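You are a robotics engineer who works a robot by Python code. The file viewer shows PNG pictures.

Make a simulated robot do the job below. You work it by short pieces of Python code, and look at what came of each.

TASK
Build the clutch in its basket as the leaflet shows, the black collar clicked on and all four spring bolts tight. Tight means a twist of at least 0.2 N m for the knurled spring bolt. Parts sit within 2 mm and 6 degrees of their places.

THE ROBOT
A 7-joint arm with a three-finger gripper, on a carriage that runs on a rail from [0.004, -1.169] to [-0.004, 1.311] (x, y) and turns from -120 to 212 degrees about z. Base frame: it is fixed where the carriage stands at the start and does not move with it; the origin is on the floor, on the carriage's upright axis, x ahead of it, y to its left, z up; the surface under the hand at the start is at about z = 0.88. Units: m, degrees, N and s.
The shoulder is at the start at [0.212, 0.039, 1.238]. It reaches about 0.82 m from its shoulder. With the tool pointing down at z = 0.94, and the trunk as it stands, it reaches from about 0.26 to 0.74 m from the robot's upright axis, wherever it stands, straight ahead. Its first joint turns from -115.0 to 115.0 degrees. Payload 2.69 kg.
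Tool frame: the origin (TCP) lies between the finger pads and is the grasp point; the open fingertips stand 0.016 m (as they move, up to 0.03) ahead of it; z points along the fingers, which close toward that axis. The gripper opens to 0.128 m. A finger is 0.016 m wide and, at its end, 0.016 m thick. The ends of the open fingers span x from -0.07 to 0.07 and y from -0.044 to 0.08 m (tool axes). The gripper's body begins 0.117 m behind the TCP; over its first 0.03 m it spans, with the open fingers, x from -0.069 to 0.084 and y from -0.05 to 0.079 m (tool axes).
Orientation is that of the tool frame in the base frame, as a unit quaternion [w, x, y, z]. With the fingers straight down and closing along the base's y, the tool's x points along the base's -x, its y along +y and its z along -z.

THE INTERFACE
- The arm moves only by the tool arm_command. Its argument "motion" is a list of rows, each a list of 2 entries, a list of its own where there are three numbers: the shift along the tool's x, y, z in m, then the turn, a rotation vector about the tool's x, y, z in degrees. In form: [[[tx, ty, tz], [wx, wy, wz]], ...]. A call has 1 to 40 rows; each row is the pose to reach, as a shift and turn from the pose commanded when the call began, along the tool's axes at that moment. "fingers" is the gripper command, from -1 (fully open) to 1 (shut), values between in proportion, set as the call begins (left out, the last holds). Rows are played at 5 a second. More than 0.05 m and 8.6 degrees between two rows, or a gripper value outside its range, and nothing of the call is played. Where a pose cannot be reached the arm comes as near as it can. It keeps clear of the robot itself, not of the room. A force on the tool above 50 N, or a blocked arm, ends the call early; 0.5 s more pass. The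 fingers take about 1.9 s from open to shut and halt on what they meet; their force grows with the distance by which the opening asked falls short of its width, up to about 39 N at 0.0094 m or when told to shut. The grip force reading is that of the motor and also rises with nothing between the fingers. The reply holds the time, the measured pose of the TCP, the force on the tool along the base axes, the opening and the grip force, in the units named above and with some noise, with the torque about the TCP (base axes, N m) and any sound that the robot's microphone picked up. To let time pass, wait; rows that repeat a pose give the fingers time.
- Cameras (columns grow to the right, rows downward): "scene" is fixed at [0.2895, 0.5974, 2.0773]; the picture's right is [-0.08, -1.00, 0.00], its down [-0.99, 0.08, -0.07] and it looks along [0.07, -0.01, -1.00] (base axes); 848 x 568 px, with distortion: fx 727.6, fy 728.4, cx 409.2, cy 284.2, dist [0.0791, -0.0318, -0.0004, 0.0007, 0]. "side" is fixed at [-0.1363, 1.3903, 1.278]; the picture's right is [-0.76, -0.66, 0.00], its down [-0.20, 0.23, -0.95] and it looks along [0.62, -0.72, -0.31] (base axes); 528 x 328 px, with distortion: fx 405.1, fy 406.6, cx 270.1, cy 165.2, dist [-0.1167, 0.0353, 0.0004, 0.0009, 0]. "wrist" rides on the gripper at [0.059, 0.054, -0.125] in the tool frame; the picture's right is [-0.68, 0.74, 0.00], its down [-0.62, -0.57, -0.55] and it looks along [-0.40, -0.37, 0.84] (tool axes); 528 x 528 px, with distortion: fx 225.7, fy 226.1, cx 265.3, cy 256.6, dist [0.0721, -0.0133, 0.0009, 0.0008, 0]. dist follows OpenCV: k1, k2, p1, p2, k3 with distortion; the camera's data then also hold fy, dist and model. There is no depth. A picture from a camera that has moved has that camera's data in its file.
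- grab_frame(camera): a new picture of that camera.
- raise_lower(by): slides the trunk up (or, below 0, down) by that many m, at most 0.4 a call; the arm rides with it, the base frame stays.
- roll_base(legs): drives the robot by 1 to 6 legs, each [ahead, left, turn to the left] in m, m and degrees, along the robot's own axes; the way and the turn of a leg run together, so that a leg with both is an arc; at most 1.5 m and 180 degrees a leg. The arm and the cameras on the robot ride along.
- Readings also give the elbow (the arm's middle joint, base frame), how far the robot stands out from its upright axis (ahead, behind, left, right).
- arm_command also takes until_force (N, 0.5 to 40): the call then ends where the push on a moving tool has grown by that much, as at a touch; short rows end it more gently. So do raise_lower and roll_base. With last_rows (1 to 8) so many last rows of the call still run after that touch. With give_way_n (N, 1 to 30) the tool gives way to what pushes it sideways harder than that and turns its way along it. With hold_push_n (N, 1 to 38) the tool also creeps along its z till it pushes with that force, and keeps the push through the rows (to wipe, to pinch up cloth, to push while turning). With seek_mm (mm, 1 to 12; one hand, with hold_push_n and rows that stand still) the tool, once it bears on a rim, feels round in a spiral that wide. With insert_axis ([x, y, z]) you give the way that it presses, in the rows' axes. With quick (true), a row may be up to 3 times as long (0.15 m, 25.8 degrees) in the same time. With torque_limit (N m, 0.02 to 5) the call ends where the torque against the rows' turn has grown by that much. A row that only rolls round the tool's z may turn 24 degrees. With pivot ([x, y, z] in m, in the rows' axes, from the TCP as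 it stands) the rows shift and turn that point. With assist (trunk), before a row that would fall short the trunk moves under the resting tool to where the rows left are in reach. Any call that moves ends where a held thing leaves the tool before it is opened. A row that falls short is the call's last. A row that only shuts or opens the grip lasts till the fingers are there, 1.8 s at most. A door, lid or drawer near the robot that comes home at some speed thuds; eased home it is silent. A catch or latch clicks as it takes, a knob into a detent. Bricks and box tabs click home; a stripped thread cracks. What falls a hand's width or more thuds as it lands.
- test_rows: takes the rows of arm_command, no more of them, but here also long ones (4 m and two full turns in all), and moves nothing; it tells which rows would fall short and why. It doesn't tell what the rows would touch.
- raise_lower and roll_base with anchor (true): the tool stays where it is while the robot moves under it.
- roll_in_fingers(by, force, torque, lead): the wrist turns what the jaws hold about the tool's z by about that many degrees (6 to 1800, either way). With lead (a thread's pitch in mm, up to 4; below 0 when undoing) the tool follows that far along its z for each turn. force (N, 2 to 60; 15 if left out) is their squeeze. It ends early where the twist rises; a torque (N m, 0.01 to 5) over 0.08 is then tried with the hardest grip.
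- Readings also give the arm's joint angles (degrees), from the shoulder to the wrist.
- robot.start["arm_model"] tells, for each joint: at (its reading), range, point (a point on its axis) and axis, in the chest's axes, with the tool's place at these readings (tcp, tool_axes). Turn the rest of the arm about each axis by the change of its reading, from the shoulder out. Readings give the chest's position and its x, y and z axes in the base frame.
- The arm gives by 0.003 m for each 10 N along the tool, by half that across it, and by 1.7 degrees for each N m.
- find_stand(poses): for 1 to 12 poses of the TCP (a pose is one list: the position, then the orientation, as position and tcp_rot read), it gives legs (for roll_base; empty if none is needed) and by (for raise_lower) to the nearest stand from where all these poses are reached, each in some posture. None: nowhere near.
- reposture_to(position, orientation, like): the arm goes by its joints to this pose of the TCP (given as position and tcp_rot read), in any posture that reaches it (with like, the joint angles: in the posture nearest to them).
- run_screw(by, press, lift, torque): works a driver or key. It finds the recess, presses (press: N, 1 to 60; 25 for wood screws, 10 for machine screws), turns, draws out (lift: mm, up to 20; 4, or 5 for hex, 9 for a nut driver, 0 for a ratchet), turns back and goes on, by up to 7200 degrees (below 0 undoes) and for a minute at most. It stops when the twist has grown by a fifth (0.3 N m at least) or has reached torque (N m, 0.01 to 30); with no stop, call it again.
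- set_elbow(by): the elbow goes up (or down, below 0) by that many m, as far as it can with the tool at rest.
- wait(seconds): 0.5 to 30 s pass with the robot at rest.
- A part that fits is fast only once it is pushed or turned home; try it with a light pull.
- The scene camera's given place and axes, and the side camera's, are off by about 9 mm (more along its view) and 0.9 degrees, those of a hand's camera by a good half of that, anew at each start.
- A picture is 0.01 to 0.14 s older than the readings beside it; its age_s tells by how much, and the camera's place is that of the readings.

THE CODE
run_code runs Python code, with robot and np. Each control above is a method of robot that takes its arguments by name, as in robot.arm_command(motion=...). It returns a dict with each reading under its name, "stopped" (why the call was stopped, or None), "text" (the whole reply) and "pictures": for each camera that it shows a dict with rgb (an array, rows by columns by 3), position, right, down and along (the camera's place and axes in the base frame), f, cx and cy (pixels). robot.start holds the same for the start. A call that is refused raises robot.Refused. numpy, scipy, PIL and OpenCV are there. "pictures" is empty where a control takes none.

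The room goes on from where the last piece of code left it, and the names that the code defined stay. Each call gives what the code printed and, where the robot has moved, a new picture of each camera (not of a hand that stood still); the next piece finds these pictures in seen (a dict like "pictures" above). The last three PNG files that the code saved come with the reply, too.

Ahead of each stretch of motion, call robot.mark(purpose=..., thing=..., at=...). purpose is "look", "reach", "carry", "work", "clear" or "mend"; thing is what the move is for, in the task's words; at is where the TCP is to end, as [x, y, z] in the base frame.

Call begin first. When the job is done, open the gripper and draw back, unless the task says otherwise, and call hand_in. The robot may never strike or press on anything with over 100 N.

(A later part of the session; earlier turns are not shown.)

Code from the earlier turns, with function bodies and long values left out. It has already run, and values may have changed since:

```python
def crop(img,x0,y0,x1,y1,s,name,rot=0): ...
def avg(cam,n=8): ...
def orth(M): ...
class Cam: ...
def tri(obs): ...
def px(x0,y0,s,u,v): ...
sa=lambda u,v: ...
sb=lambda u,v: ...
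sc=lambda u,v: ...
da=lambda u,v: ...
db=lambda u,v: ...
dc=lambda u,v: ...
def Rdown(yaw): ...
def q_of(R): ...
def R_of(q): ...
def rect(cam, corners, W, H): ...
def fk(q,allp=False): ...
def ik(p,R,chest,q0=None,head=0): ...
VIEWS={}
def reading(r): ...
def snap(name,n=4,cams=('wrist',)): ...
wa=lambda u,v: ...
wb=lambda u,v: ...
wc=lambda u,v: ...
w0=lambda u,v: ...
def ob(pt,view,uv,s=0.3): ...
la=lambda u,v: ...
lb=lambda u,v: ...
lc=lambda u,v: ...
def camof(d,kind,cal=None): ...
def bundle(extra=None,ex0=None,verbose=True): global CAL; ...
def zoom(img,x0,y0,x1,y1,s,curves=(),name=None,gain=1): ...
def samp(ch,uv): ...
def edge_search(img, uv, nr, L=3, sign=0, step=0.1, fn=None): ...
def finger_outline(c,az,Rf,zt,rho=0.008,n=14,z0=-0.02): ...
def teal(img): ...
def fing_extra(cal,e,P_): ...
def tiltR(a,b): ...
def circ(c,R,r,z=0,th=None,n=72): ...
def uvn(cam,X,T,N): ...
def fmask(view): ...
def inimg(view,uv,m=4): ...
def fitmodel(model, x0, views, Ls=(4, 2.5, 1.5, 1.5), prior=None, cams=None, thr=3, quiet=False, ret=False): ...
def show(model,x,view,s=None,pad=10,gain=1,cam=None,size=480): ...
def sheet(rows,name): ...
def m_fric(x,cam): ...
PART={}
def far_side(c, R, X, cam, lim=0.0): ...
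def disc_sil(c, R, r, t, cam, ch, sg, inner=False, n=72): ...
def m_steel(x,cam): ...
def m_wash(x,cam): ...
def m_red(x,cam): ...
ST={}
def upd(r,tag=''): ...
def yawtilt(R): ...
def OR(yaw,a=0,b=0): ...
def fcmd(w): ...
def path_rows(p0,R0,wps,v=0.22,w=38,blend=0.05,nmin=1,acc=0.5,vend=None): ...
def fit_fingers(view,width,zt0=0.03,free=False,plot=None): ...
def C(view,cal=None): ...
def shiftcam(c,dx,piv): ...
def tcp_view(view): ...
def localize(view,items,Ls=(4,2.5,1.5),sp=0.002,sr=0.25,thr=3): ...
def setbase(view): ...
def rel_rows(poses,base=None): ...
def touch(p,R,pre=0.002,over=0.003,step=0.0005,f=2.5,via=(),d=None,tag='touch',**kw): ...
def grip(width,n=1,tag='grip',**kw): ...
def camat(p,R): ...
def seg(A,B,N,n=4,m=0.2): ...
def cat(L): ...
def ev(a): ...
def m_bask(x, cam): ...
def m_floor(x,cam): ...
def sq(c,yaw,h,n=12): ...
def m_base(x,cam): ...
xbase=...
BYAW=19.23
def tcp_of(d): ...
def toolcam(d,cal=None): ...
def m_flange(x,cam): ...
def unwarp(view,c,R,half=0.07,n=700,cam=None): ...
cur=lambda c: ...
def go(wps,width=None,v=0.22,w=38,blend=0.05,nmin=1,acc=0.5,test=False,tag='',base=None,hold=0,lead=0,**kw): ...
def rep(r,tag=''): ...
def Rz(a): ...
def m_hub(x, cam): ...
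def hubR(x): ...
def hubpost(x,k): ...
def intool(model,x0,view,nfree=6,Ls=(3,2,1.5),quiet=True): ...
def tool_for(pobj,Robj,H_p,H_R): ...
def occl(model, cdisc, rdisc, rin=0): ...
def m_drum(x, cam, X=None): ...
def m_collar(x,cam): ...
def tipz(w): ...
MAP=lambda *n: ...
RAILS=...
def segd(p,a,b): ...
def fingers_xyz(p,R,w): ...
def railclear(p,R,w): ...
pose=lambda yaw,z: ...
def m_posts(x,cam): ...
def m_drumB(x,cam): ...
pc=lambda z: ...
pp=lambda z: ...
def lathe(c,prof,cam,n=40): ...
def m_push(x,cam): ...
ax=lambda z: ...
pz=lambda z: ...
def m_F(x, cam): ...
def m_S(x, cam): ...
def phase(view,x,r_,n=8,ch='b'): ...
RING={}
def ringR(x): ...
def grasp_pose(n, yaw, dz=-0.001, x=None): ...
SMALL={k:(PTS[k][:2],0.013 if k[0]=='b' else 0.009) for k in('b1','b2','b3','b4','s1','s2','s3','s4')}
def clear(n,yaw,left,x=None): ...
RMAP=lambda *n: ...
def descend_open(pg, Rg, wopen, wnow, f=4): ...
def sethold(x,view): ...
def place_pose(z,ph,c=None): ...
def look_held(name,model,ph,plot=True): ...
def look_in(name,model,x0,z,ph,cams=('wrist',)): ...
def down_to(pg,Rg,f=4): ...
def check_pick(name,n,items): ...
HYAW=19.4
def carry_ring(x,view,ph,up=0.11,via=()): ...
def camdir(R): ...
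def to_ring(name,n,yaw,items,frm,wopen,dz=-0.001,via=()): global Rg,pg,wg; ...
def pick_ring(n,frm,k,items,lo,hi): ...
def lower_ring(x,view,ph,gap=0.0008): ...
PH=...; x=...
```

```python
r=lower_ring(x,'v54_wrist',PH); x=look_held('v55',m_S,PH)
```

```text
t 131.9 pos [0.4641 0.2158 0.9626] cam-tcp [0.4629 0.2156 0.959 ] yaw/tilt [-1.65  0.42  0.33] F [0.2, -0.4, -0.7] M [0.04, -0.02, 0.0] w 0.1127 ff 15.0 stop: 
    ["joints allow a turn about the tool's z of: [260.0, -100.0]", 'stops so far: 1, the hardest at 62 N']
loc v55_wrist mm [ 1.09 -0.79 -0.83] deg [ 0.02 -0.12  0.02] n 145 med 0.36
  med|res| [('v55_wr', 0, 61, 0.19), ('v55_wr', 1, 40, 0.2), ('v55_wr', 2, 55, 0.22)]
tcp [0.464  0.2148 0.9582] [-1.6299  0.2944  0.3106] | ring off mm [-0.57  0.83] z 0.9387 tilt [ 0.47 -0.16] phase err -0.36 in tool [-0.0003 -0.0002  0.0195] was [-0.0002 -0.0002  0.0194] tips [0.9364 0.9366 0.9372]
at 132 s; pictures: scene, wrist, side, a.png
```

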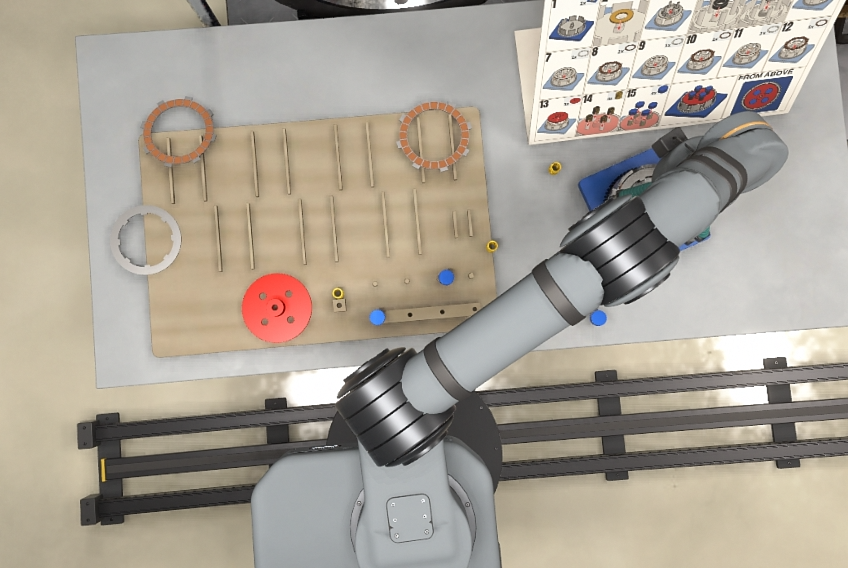

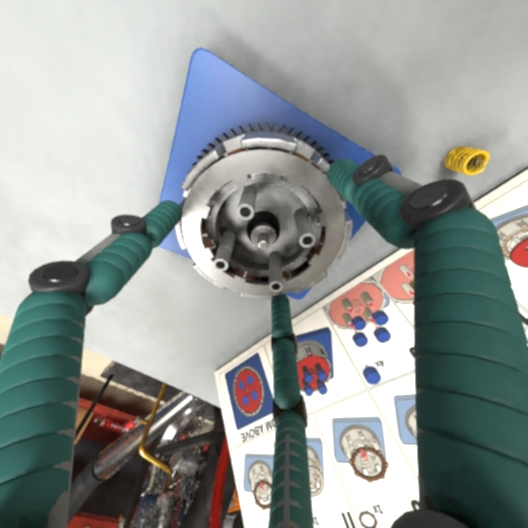

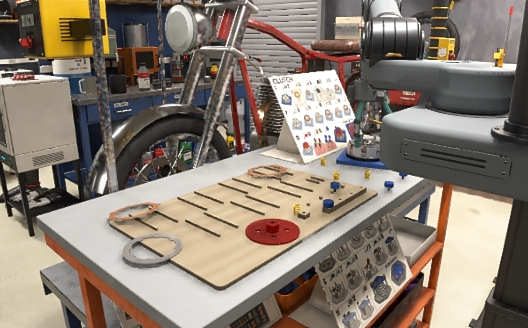

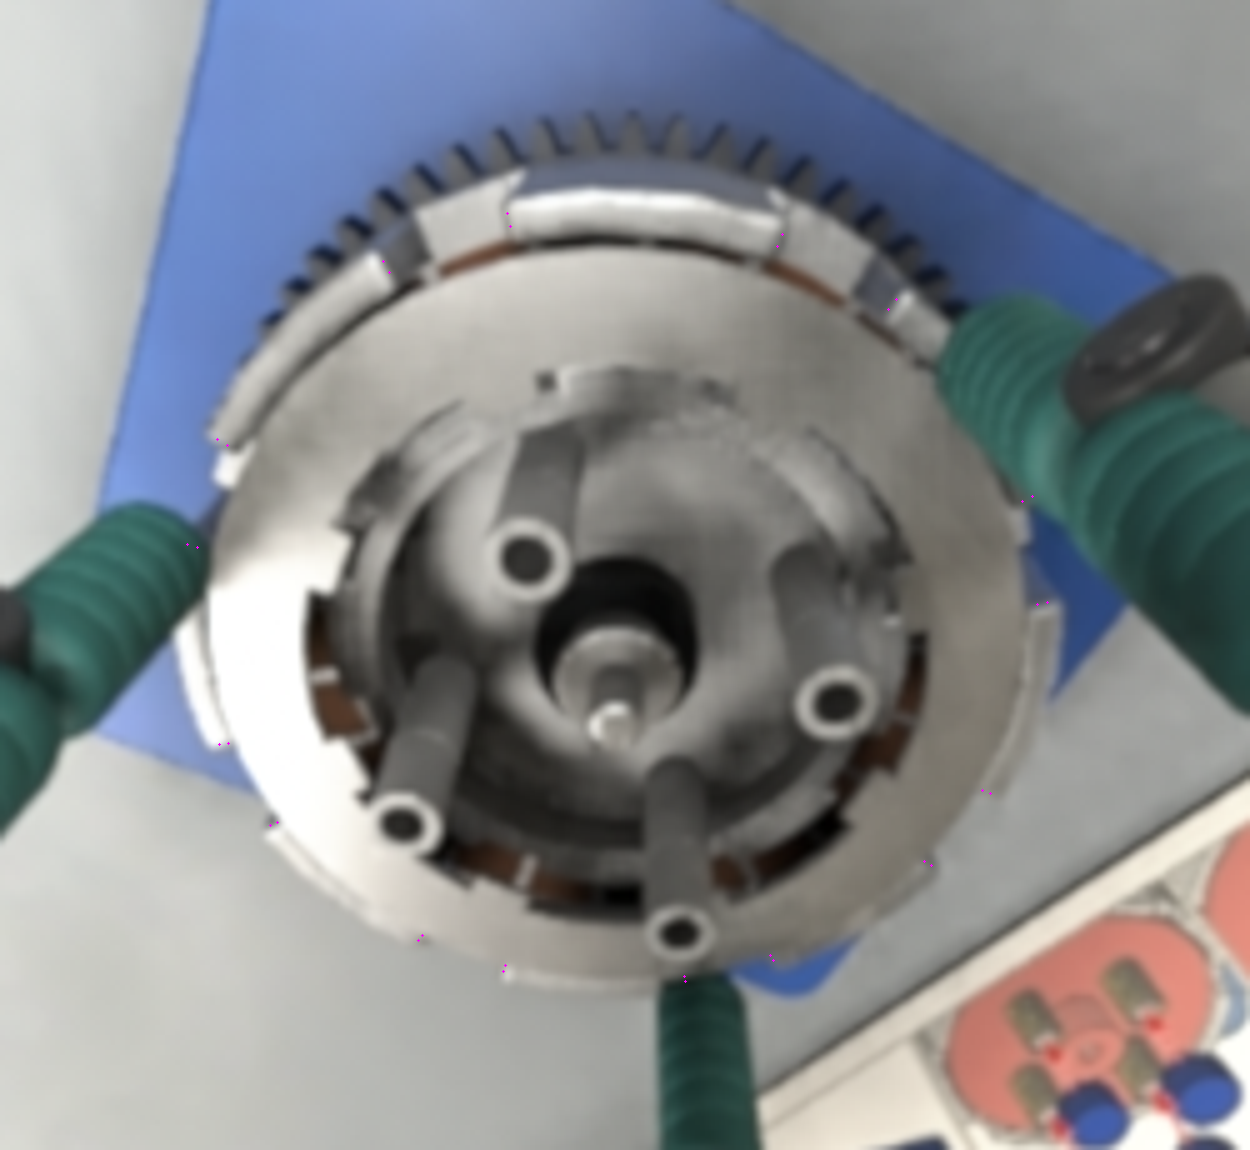

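```python
def nudge(dw,rot=(0,0,0),n=2,f=3):
    R=ST['R']; d=R.T@np.array(dw,float); w=R.T@np.array(rot,float)
    r=robot.arm_command(motion=[[d.tolist(),w.tolist()]]*n,until_force=f); upd(r); rep(r); return r
r=nudge([0.0006,-0.0008,0]); x=look_held('v56',m_S,PH,) 
```

```text
t 132.6 pos [0.4638 0.2155 0.9616] cam-tcp [0.4659 0.2137 0.9591] yaw/tilt [-1.78  0.47  0.37] F [0.6, -0.3, -0.6] M [-0.03, 0.01, -0.01] w 0.1127 ff 14.5 stop: 
    ["joints allow a turn about the tool's z of: [260.0, -110.0]", 'stops so far: 1, the hardest at 62 N']
loc v56_wrist mm [-0.74  0.07 -1.16] deg [ 0.06 -0.07  0.07] n 147 med 0.33
  med|res| [('v56_wr', 0, 62, 0.23), ('v56_wr', 1, 40, 0.19), ('v56_wr', 2, 55, 0.27)]
tcp [0.4651 0.2138 0.9579] [-1.708   0.3977  0.309 ] | ring off mm [ 0.43 -0.3 ] z 0.9384 tilt [ 0.05 -0.26] phase err -0.08 in tool [-0.0002 -0.0002  0.0195] was [-0.0002 -0.0002  0.0194] tips [0.9361 0.9363 0.937 ]
at 133 s; pictures: scene, wrist, side, a.png
```

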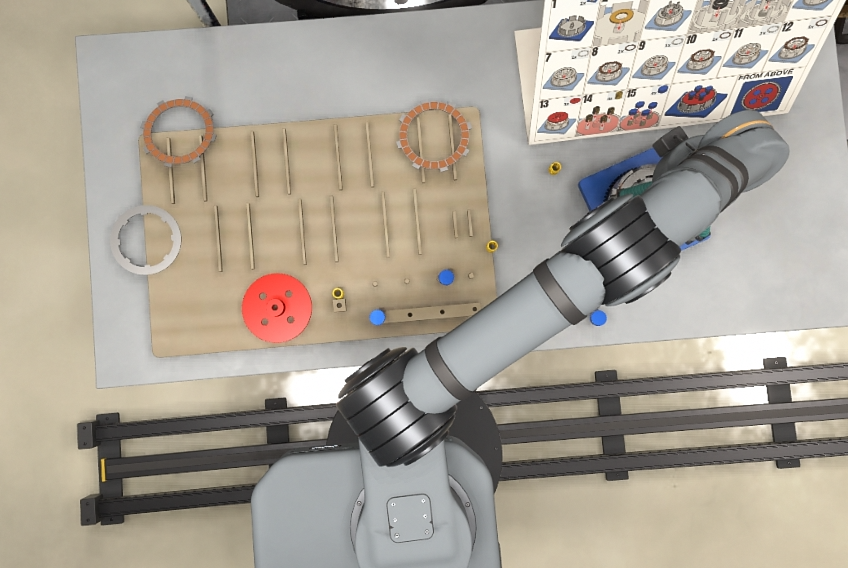

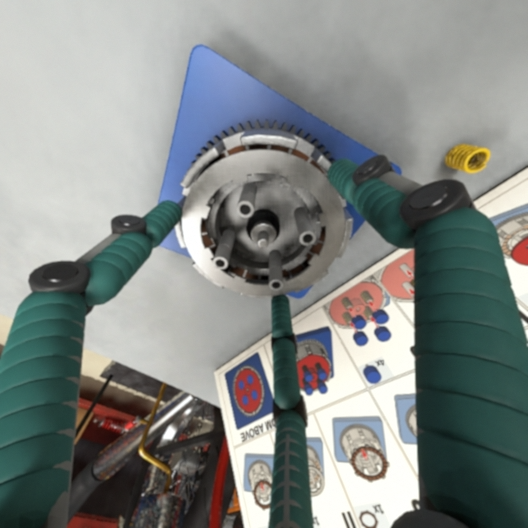

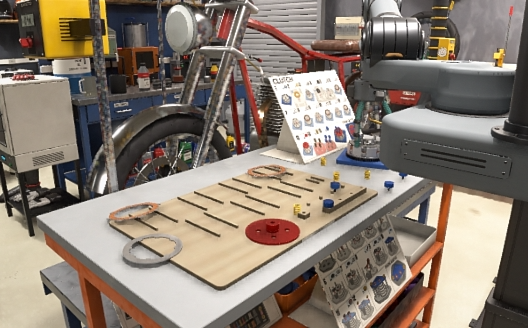

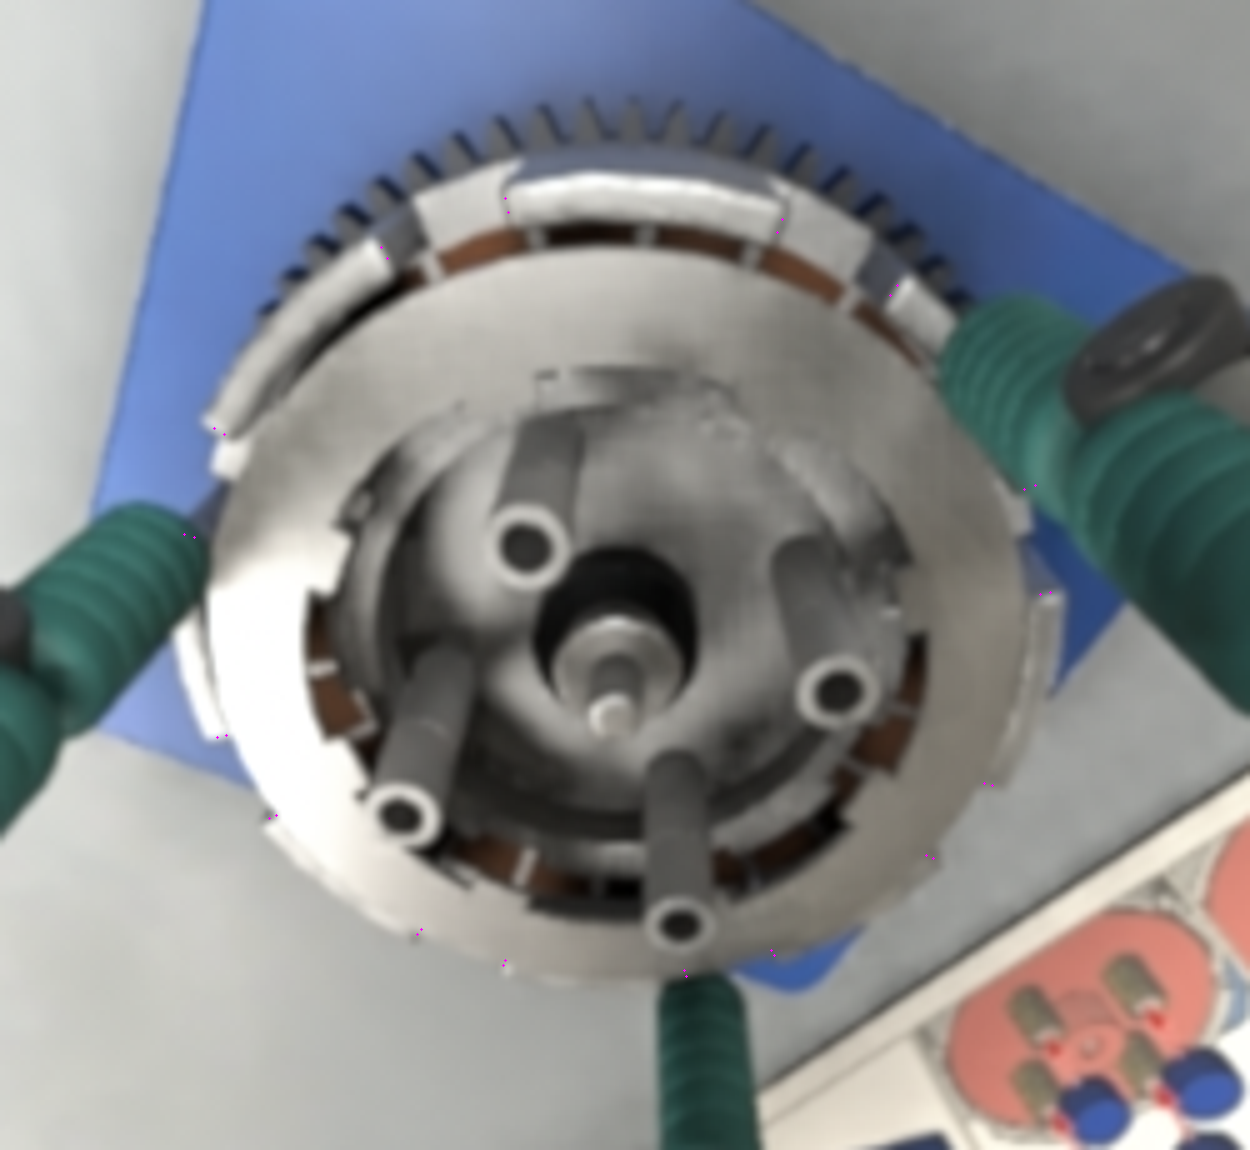

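```python
robot.mark(purpose='clear',thing='steel plate',at=ST['p'].tolist()); r=grip(0.124); xin=look_in('v57',m_S,RING['S3'],0.921,PH)
```

```text
grip t 133.1 pos [0.4636 0.2154 0.9616] cam-tcp [0.4657 0.2136 0.9592] yaw/tilt [-1.82  0.44  0.4 ] F [0.0, 0.3, -0.1] M [0.01, 0.02, -0.03] w 0.124 ff 0.0 stop: 
    ['mean force: [-0.13, 0.34, 0.11]', "joints allow a turn about the tool's z of: [260.0, -110.0]", 'stops so far: 1, the hardest at 62 N']
loc v57_wrist mm [-0.73  0.14 -1.22] deg [ 0.09 -0.1   0.12] n 236 med 0.32
  med|res| [('v57_wr', 0, 55, 0.12), ('v57_wr', 1, 15, 0.1), ('v57_wr', 2, 7, 0.15)]
ring off mm [-0.68 -0.24] z 0.9203 tilt [-0.51  0.07] phase err -0.24
at 133 s; pictures: scene, wrist, side, a.png
```

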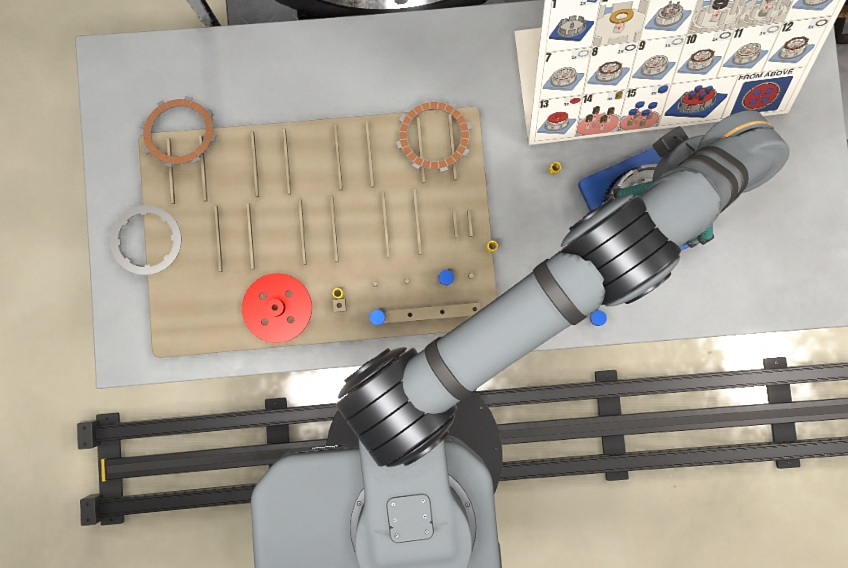

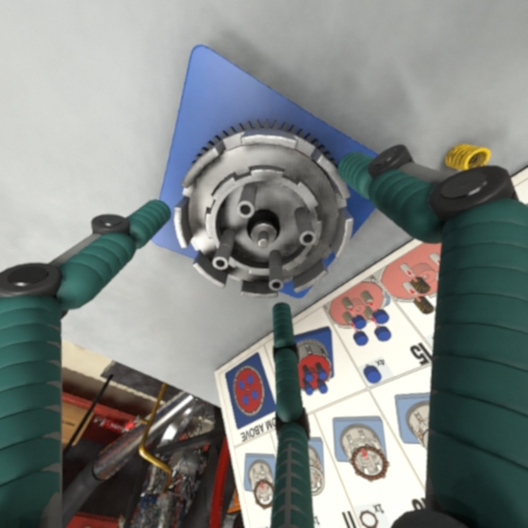

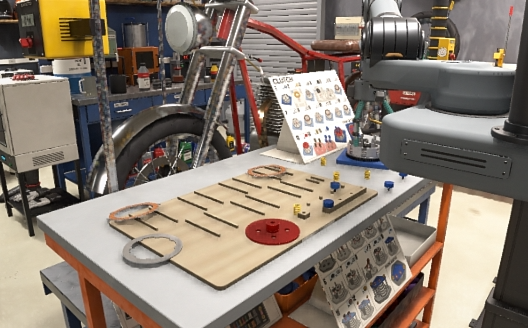

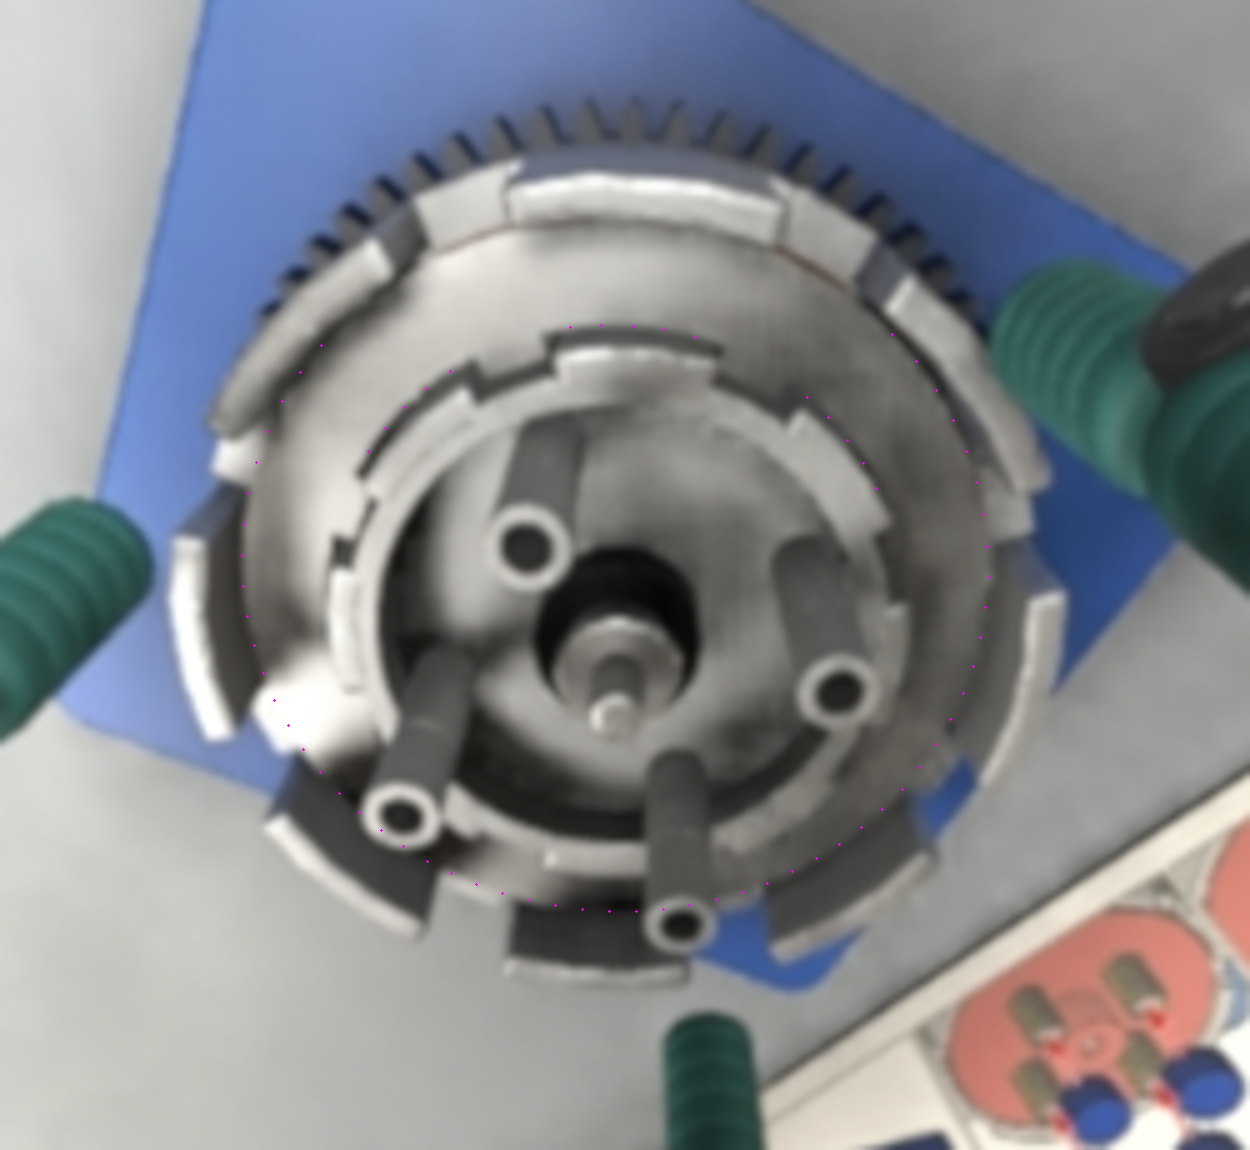

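```python
print(RAILS)
print({k:np.round(v,4) for k,v in RING.items()})
for yaw in [-49.3,-34.3,-19.3,-4.3,10.7,25.7,40.7,55.7]:
    p,R,w=grasp_pose('F4',yaw)
    print(yaw,np.round(p,4),round(w,4),'clear',railclear(p,R,0.1235),railclear(p,R,w),[np.round(f,4).tolist() for f in fingers_xyz(p,R,w)])
print(PART.keys(), SMALL.keys() if hasattr(SMALL,'keys') else SMALL)
```

```text
[(array([0.6435, 0.9727]), array([0.5356, 0.9721])), (array([0.6433, 0.9212]), array([0.5352, 0.9208])), (array([0.6436, 0.837 ]), array([0.5362, 0.8372])), (array([0.6443, 0.7855]), array([0.5358, 0.785 ])), (array([0.5261, 0.9047]), array([0.4195, 0.9039])), (array([0.5256, 0.8525]), array([0.4189, 0.852 ])), (array([0.6454, 0.7013]), array([0.5367, 0.7015])), (array([0.6462, 0.6492]), array([0.5378, 0.6498])), (array([0.6456, 0.5658]), array([0.5382, 0.5661])), (array([0.6459, 0.5133]), array([0.5381, 0.5138])), (array([0.5284, 0.767 ]), array([0.4211, 0.767 ])), (array([0.5283, 0.7159]), array([0.4211, 0.7158])), (array([0.5281, 0.6326]), array([0.4212, 0.633 ])), (array([0.5282, 0.5807]), array([0.4209, 0.5813])), (array([0.4869, 0.5198]), array([0.444 , 0.5205])), (array([0.4866, 0.4957]), array([0.4437, 0.4965]))]
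{'F3': array([ 0.5913,  0.676 ,  0.8964, -0.0043, -0.0012,  0.0059,  0.0559,  0.0453,  0.0624,  0.006 ,  0.1016]), 'F2': array([ 0.5115,  0.8595,  0.8956, -0.0023,  0.0039,  0.3634,  0.056 ,  0.0453,  0.0625,  0.006 ,  0.1016]), 'F4': array([0.614 , 0.5424, 0.8931, 0.0829, 0.0038, 0.1862, 0.0562, 0.0453, 0.0625, 0.006 , 0.1016]), 'F1': array([ 0.6539,  0.9573,  0.8902,  0.1734,  0.02  , -0.2872,  0.0563,  0.0451,  0.0624,  0.006 ,  0.1016]), 'S2': array([ 0.4741,  0.7433,  0.895 , -0.0015, -0.0015,  0.0061,  0.0567,  0.0439,  0.0405,  0.0047]), 'S3': array([0.4719, 0.5923, 0.8949, 0.0005, 0.0017, 0.2424, 0.0567, 0.0439, 0.0406, 0.0047]), 'S1': array([0.4809, 1.0217, 0.8873, 0.0003, 0.0074, 0.0037, 0.0565, 0.0442, 0.0409, 0.0046])}
-49.3 [0.6161 0.5387 0.9091] 0.1172 clear [17.8 32.8 -6.1] [14.5 29.7 -5. ] [[0.6647, 0.582, 0.8848], [0.6267, 0.4732, 0.8883], [0.5518, 0.5606, 0.8942]]
-34.3 [0.6175 0.5456 0.9089] 0.1172 clear [28.  20.2  4.9] [25.  17.3  5.1] [[0.6532, 0.6005, 0.8857], [0.6446, 0.4855, 0.8868], [0.5497, 0.5505, 0.8945]]
-19.3 [0.6116 0.5417 0.9094] 0.1172 clear [31.1 15.9  4.4] [28.1 12.9  5. ] [[0.6319, 0.6045, 0.8874], [0.6533, 0.4911, 0.8861], [0.5448, 0.5293, 0.8949]]
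-4.3 [0.6185 0.5403 0.9089] 0.1172 clear [29.  20.7 -6.7] [30.2 17.4 -8.1] [[0.6218, 0.6066, 0.8882], [0.6717, 0.5027, 0.8845], [0.557, 0.5113, 0.894]]
10.7 [0.6147 0.5462 0.9091] 0.1172 clear [24.3 23.8  2.6] [27.4 21.2  0.6] [[0.6007, 0.6115, 0.89], [0.6757, 0.5241, 0.8841], [0.5627, 0.5027, 0.8936]]
25.7 [0.6132 0.5393 0.9093] 0.1172 clear [25.6 30.3 21.6] [22.7 27.6 19. ] [[0.5828, 0.5992, 0.8915], [0.6778, 0.5342, 0.8839], [0.5742, 0.4842, 0.8927]]
40.7 [0.6191 0.5431 0.9088] 0.1172 clear [19.4 31.  25.8] [17.  27.9 22.9] [[0.5741, 0.5936, 0.8923], [0.6826, 0.5554, 0.8834], [0.5955, 0.4802, 0.8909]]
55.7 [0.6122 0.5446 0.9094] 0.1172 clear [ 7.2 18.7 28.1] [ 5.5 15.4 24.9] [[0.5557, 0.582, 0.8938], [0.6704, 0.5734, 0.8843], [0.6056, 0.4781, 0.8901]]
dict_keys(['F1', 'F2', 'F3', 'F4', 'S1', 'S2', 'S3', 'washer', 'red', 'collar', 'push']) dict_keys(['b1', 'b2', 'b3', 'b4', 's1', 's2', 's3', 's4', 'red', 'blk'])
at 133 s; pictures: none, as the robot has not moved
```

```python
print([k for k in VIEWS if 'scene' in k])
snap('v58',8,('scene','side')); c=C('v58_scene')
for uv in [(300,119.5),(360,116),(220,124.5),(475,108.5),(140,170),(151,320)]:
    print(uv,c.onz(np.array([uv],float),0.8855))
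fp=[]
for n,yaw in [('F4',25.7),('F1',43.5),('S1',40)]:
    p,R,w=grasp_pose(n,yaw)
    for f in fingers_xyz(p,R,w):
        fp.append(c.proj(np.array([f+0.008*ev(a) for a in np.linspace(0,2*np.pi,30)])))
    print(n,[np.round(f,4).tolist() for f in fingers_xyz(p,R,w)])
zoom(VIEWS['v58_scene']['rgb'],90,75,510,295,3,fp,name='a.png')
```

```text
['v0_scene', 'v1_scene', 'v6_scene', 'v9_scene', 'v13_scene', 'v15_scene', 'v19_scene', 'v23_scene', 'v26_scene', 'v29_scene', 'v31_scene', 'v37_scene', 'v45_scene', 'v51_scene']
(300, 119.5) [[0.659  0.7591 0.8855]]
(360, 116) [[0.657  0.6603 0.8855]]
(220, 124.5) [[0.6606 0.89   0.8855]]
(475, 108.5) [[0.6537 0.4707 0.8855]]
(140, 170) [[0.5952 1.0238 0.8855]]
(151, 320) [[0.3504 1.0205 0.8855]]
F4 [[0.5828, 0.5992, 0.8915], [0.6778, 0.5342, 0.8839], [0.5742, 0.4842, 0.8927]]
F1 [[0.6069, 1.0019, 0.8934], [0.7159, 0.969, 0.875], [0.6337, 0.8897, 0.891]]
S1 [[0.4393, 1.0712, 0.884], [0.5446, 1.0329, 0.8842], [0.4588, 0.9608, 0.8848]]
at 133 s; pictures: a.png
```

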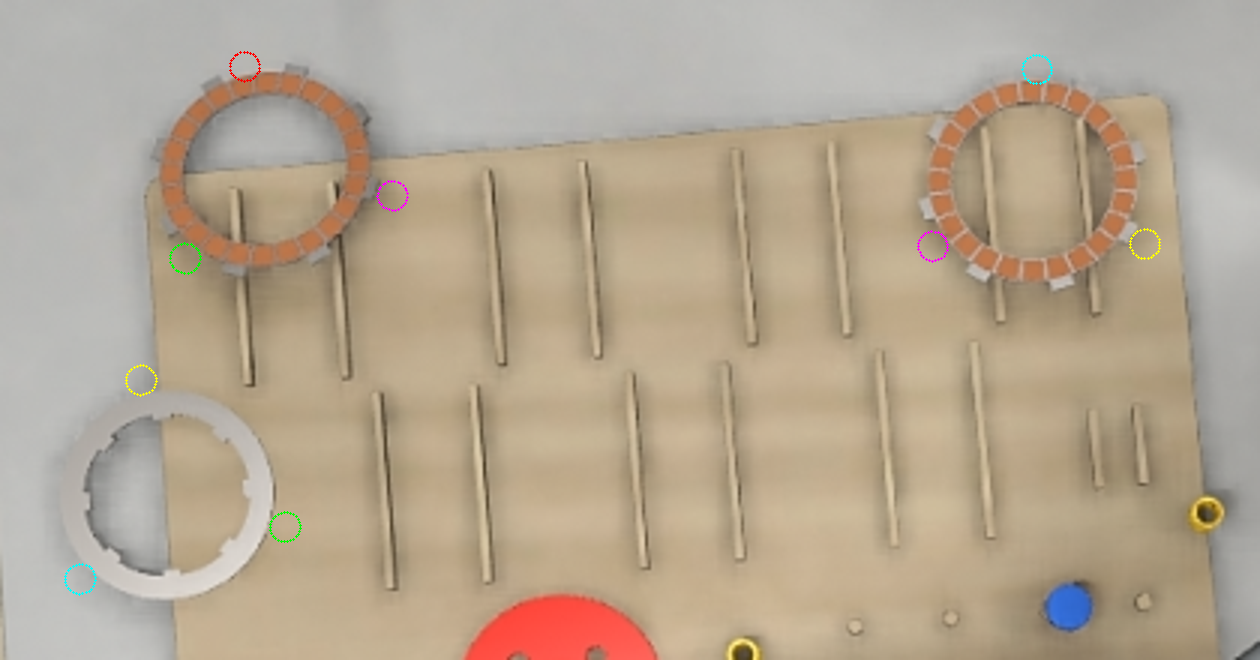

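```python
x=to_ring('v59','F4',25.7,RMAP('F4','F1','S1')+MAP('red'),'v57_wrist',0.1235)
```

```text
[0.6132 0.5393 0.9093] 0.11720000000000001 rail clearance [25.6 30.3 21.6] [22.7 27.6 19. ]
 t 136.3 pos [0.6111 0.5406 0.9299] cam-tcp [0.6118 0.5413 0.9278] yaw/tilt [25.62  4.7   0.34] F [-0.2, 0.1, -0.3] M [0.01, 0.01, 0.02] w 0.124 ff 0.1 stop: 
    ["joints allow a turn about the tool's z of: [250.0, -120.0]", 'stops so far: 1, the hardest at 62 N']
    err mm [-2.9  1.9  0.6] deg [-0.13 -0.05 -0.08] q [-31.2, 51.4, 66.4, 66.4, -18.8, 60.3, -60.3] rows 13
loc v59_wrist mm [ 1.1  -0.66  0.01] deg [ 0.05 -0.06  0.06] n 282 med 0.11
[-0.0003  0.0013  0.0185] [25.6772  4.6348  0.2968]
ring vs map [-0.0046  0.0105  0.0434] [ 4.8344  0.252  10.642 ]
at 136 s; pictures: scene, wrist, side, b.png
```

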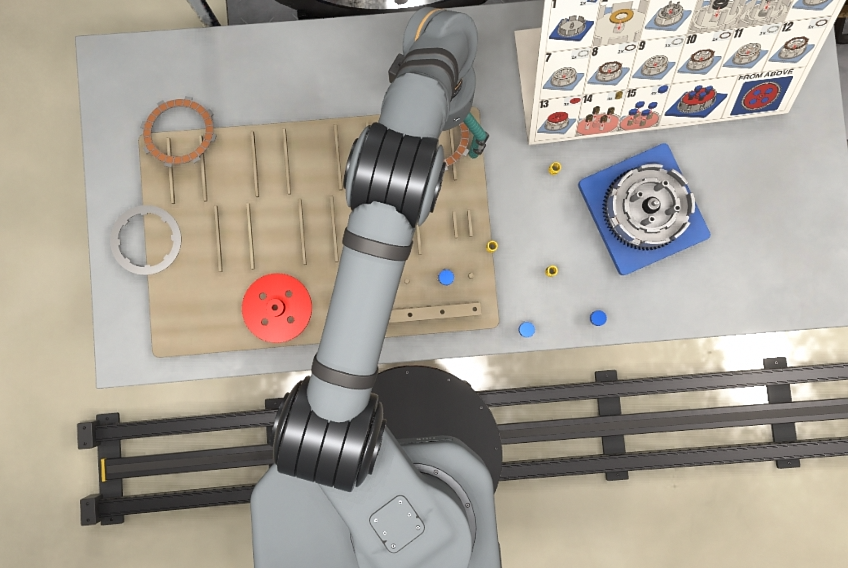

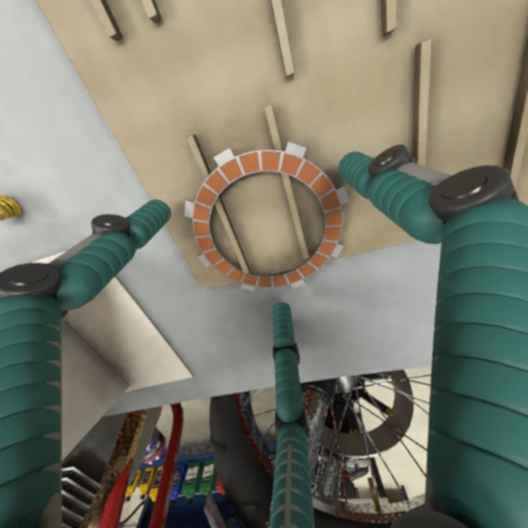

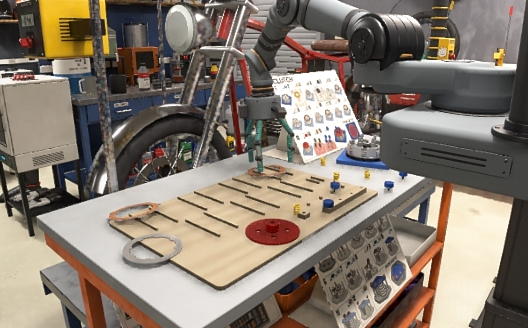

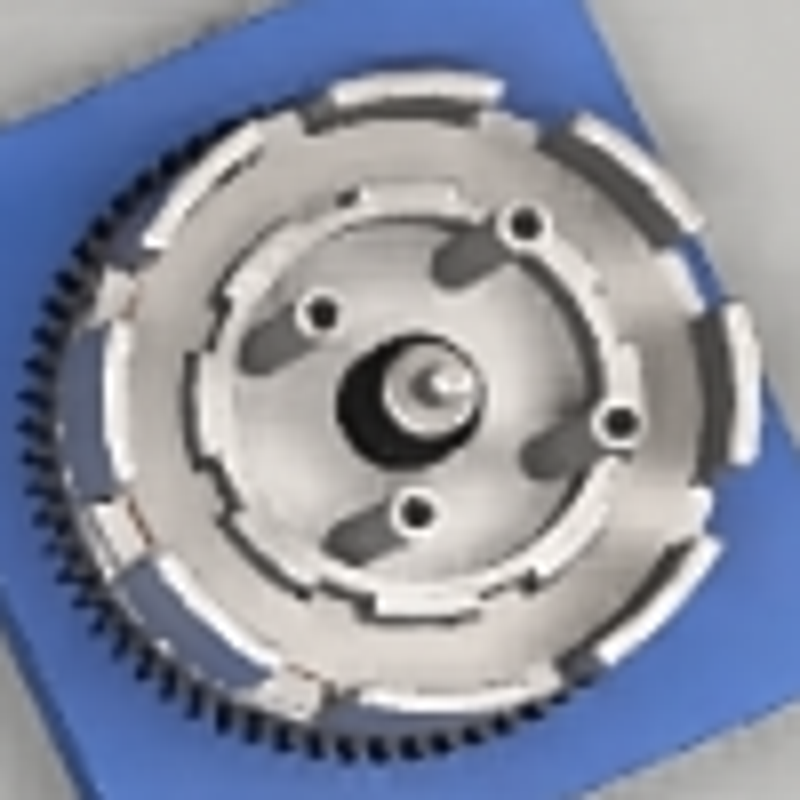

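```python
x=pick_ring('F4','v59_wrist',60,RMAP('F1','S1')+MAP('red'),.0025,.0055)
```

```text
t 137.7 pos [0.6135 0.5392 0.9102] cam-tcp [0.6137 0.5396 0.9096] yaw/tilt [25.68  4.67  0.3 ] F [0.4, -0.7, 0.4] M [0.01, 0.01, 0.04] w 0.124 ff 0.1 stop: 
    ["joints allow a turn about the tool's z of: [250.0, -120.0]", 'stops so far: 1, the hardest at 62 N']
code15:18: RuntimeWarning: invalid value encountered in cast
  q=np.clip(np.round(uv).astype(int),0,[w-1,h-1]); return ok&~fmask(view)[q[:,1],q[:,0]]
loc v60_wrist mm [ 0.26 -1.12 -0.65] deg [-0.02 -0.03 -0.01] n 285 med 0.15
tcp-goal mm [ 0.7 -0.8 -0.3] [25.67  4.64  0.33] ring moved [0. 0. 0.] [ 4.83  0.28 10.62] in tool [-0.003   0.003   0.0157] tips below ring top mm 4.3
grip t 138.5 pos [0.6136 0.5392 0.9106] cam-tcp [0.6138 0.5396 0.9099] yaw/tilt [25.67  4.65  0.31] F [0.3, 0.4, 0.3] M [0.02, 0.02, 0.03] w 0.1169 ff 16.9 stop: 
    ['mean force: [-0.4, 0.02, 0.41]', "joints allow a turn about the tool's z of: [250.0, -120.0]", 'stops so far: 1, the hardest at 62 N']
loc v61_wrist mm [0.32 0.07 1.92] deg [ 0.06 -0.01 -0.03] n 5 med 0.14
tcp-goal mm [0.9 0.4 2.6] [25.64  4.64  0.25] ring moved [1.2 0.4 2.5] [ 4.96  0.   10.91] in tool [-0.0035  0.0017  0.016 ] tips below ring top mm 4.0
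at 139 s; pictures: scene, wrist, side, c.png
```

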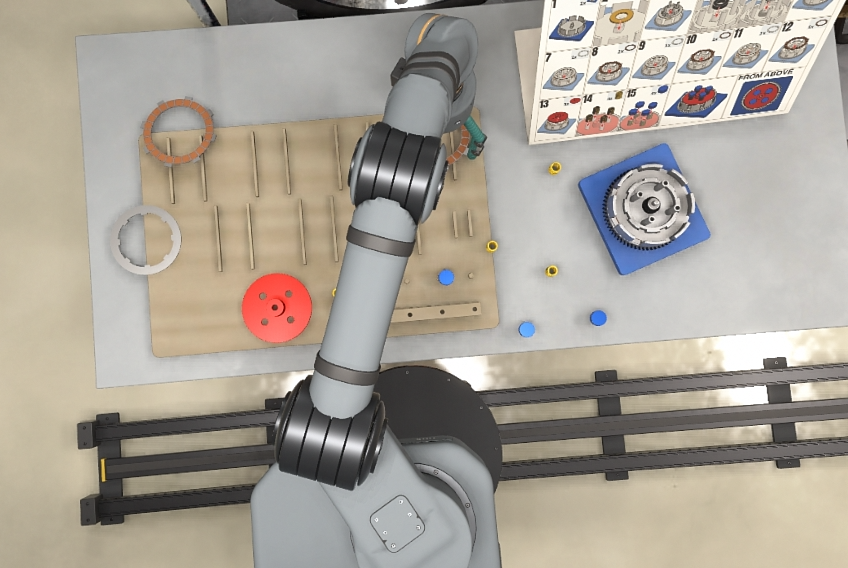

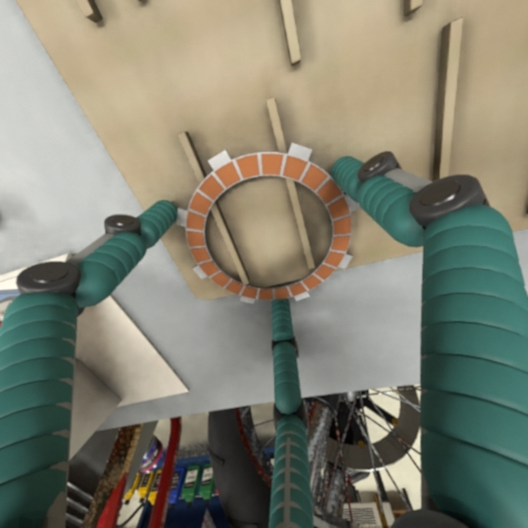

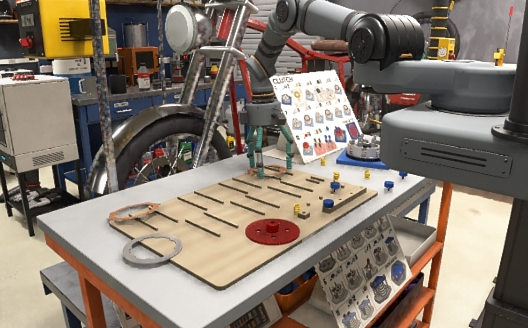

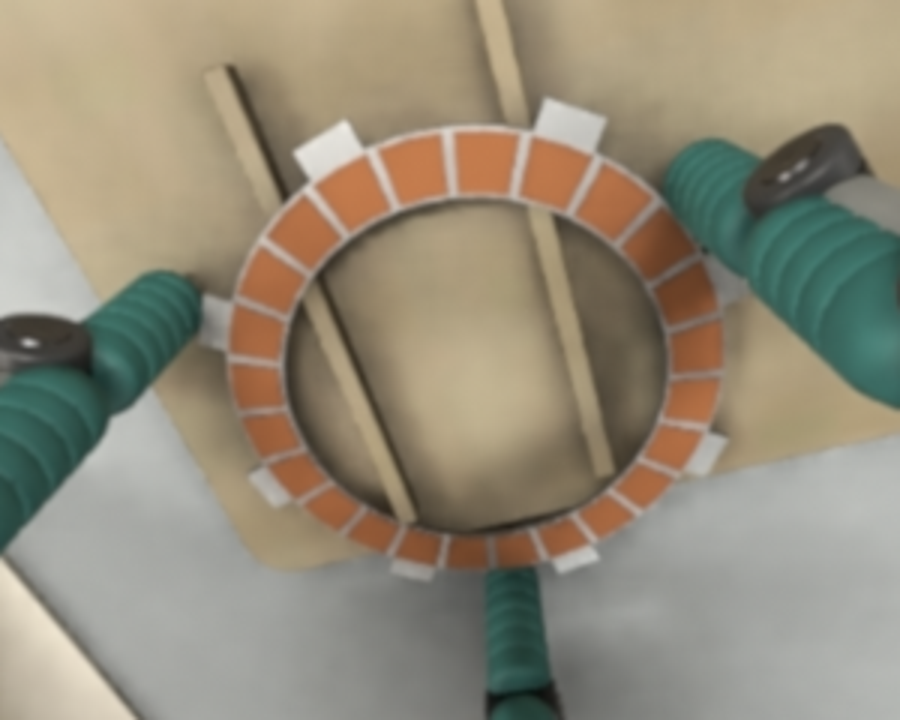

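```python
def sameloc(view,src):
    VIEWS[view]['dx']=VIEWS[src]['dx'].copy(); VIEWS[view]['piv']=tcp_of(VIEWS[view])[0]
sameloc('v61_wrist','v60_wrist'); x=intool(m_F,RING['F4'],'v61_wrist'); print((x-RING['F4'])[:3]*1000)
PH=BYAW; r=carry_ring(x,'v61_wrist',PH); x=look_held('v62',m_F,PH)
```

```text
[ 1.1783 -0.8527 -0.0636]
[0.4626 0.2103 0.9648] [33.9487 -0.3634  0.1977]
 t 142.0 pos [0.4629 0.21   0.966 ] cam-tcp [0.4623 0.2114 0.9651] yaw/tilt [33.75 -0.31  0.04] F [-0.9, 0.9, -0.9] M [0.0, 0.03, 0.01] w 0.1169 ff 16.5 stop: 
    ["joints allow a turn about the tool's z of: [290.0, -70.0]", 'stops so far: 1, the hardest at 62 N']
    err mm [-0.3  1.1  0.3] deg [ 0.16  0.05 -0.2 ] q [2.1, 56.6, 62.1, 65.2, -16.5, 61.5, -109.1] rows 15
loc v62_wrist mm [ 1.91 -1.9  -1.85] deg [ 0.1  -0.1   0.07] n 126 med 0.32
  med|res| [('v62_wr', 0, 66, 0.11), ('v62_wr', 1, 72, 0.1), ('v62_wr', 2, 96, 0.2), ('v62_wr', 3, 32, 0.31)]
tcp [0.4642 0.2095 0.9633] [33.8224 -0.4138 -0.0652] | ring off mm [ 1.57 -0.73] z 0.9473 tilt [ 0.04 -0.3 ] phase err -0.14 in tool [-0.0035  0.0018  0.016 ] was [-0.0035  0.0017  0.016 ] tips [0.943  0.9437 0.9429]
at 142 s; pictures: scene, wrist, side, a.png
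```

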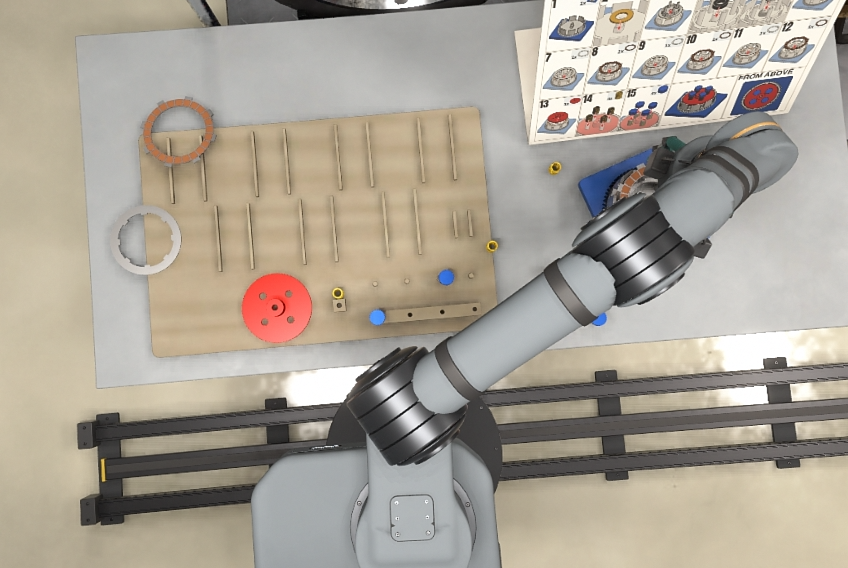

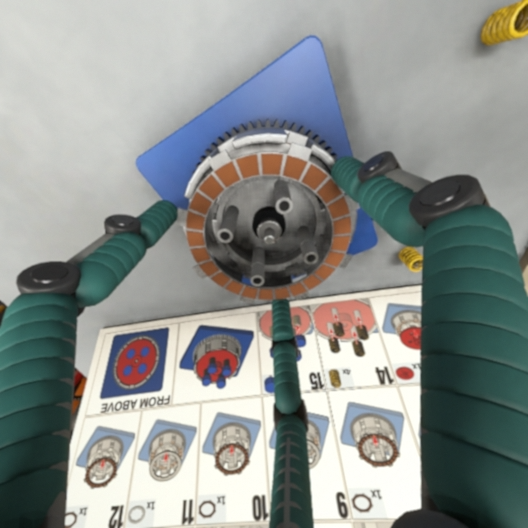

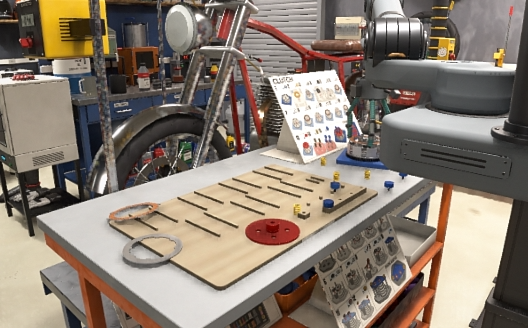

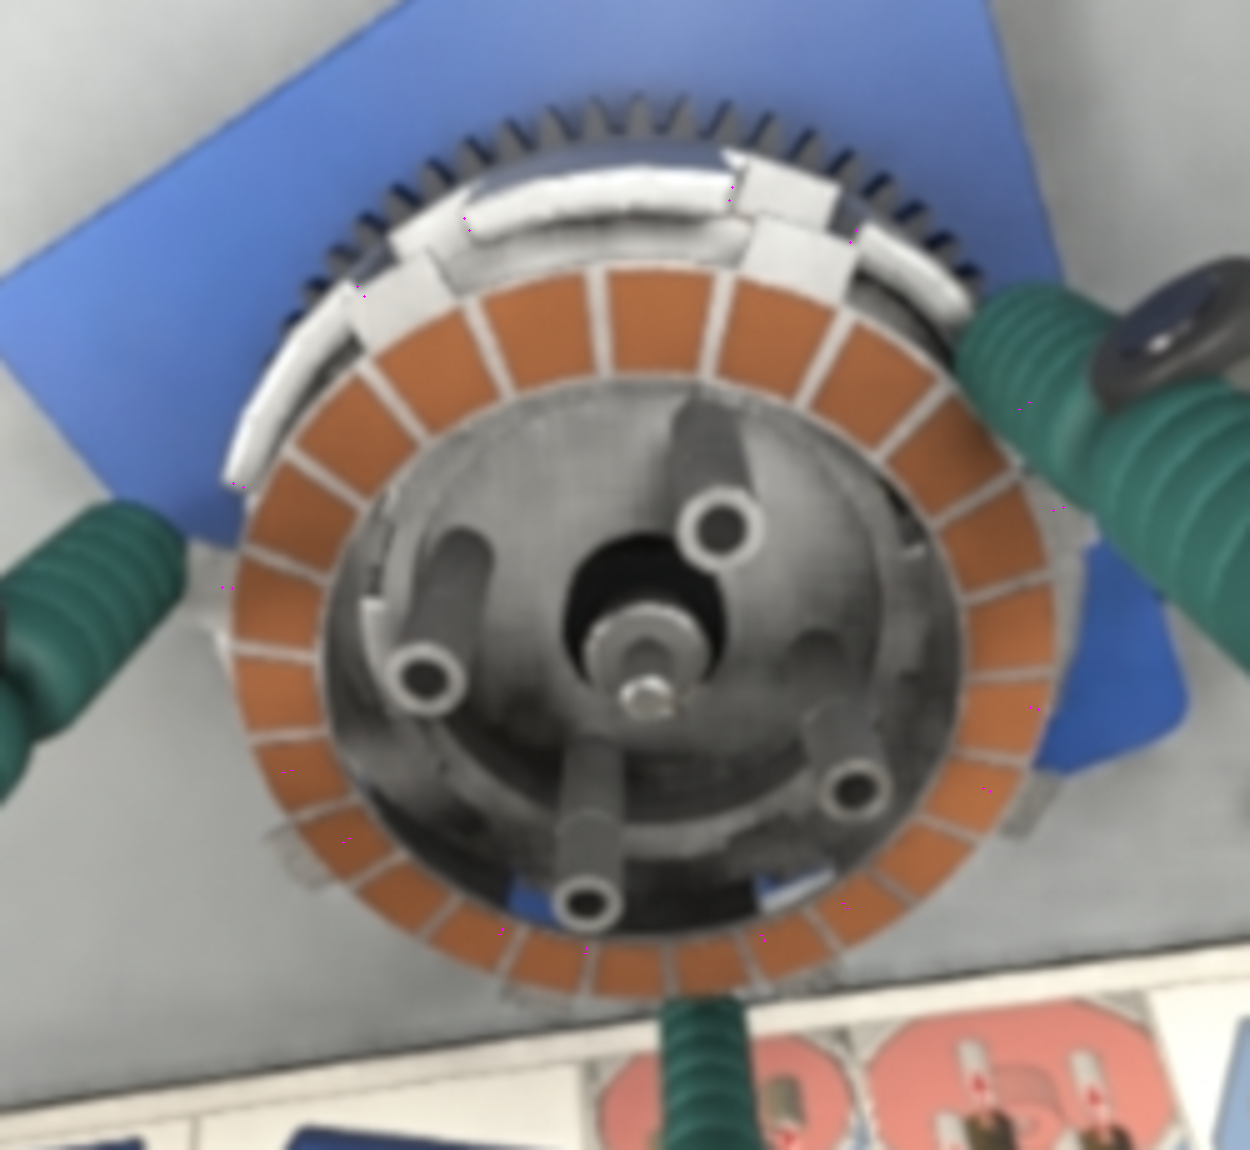

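```python
r=lower_ring(x,'v62_wrist',PH); x=look_held('v63',m_F,PH)
```

```text
t 143.3 pos [0.4598 0.211  0.9604] cam-tcp [0.462 0.212 0.959] yaw/tilt [34.08 -0.11  0.27] F [0.3, 0.6, -0.1] M [0.02, 0.0, 0.01] w 0.1169 ff 16.9 stop: 
    ["joints allow a turn about the tool's z of: [290.0, -70.0]", 'stops so far: 1, the hardest at 62 N']
loc v63_wrist mm [-0.33 -1.96 -2.09] deg [ 0.07 -0.23  0.02] n 124 med 0.3
  med|res| [('v63_wr', 0, 67, 0.11), ('v63_wr', 1, 70, 0.09), ('v63_wr', 2, 95, 0.22), ('v63_wr', 3, 33, 0.36)]
tcp [0.4616 0.21   0.9569] [34.101  -0.3477  0.1988] | ring off mm [-1.08 -0.32] z 0.941 tilt [ 0.04 -0.03] phase err 0.19 in tool [-0.0035  0.0018  0.0159] was [-0.0035  0.0018  0.016 ] tips [0.9364 0.9372 0.9368]
at 143 s; pictures: scene, wrist, side, a.png
```

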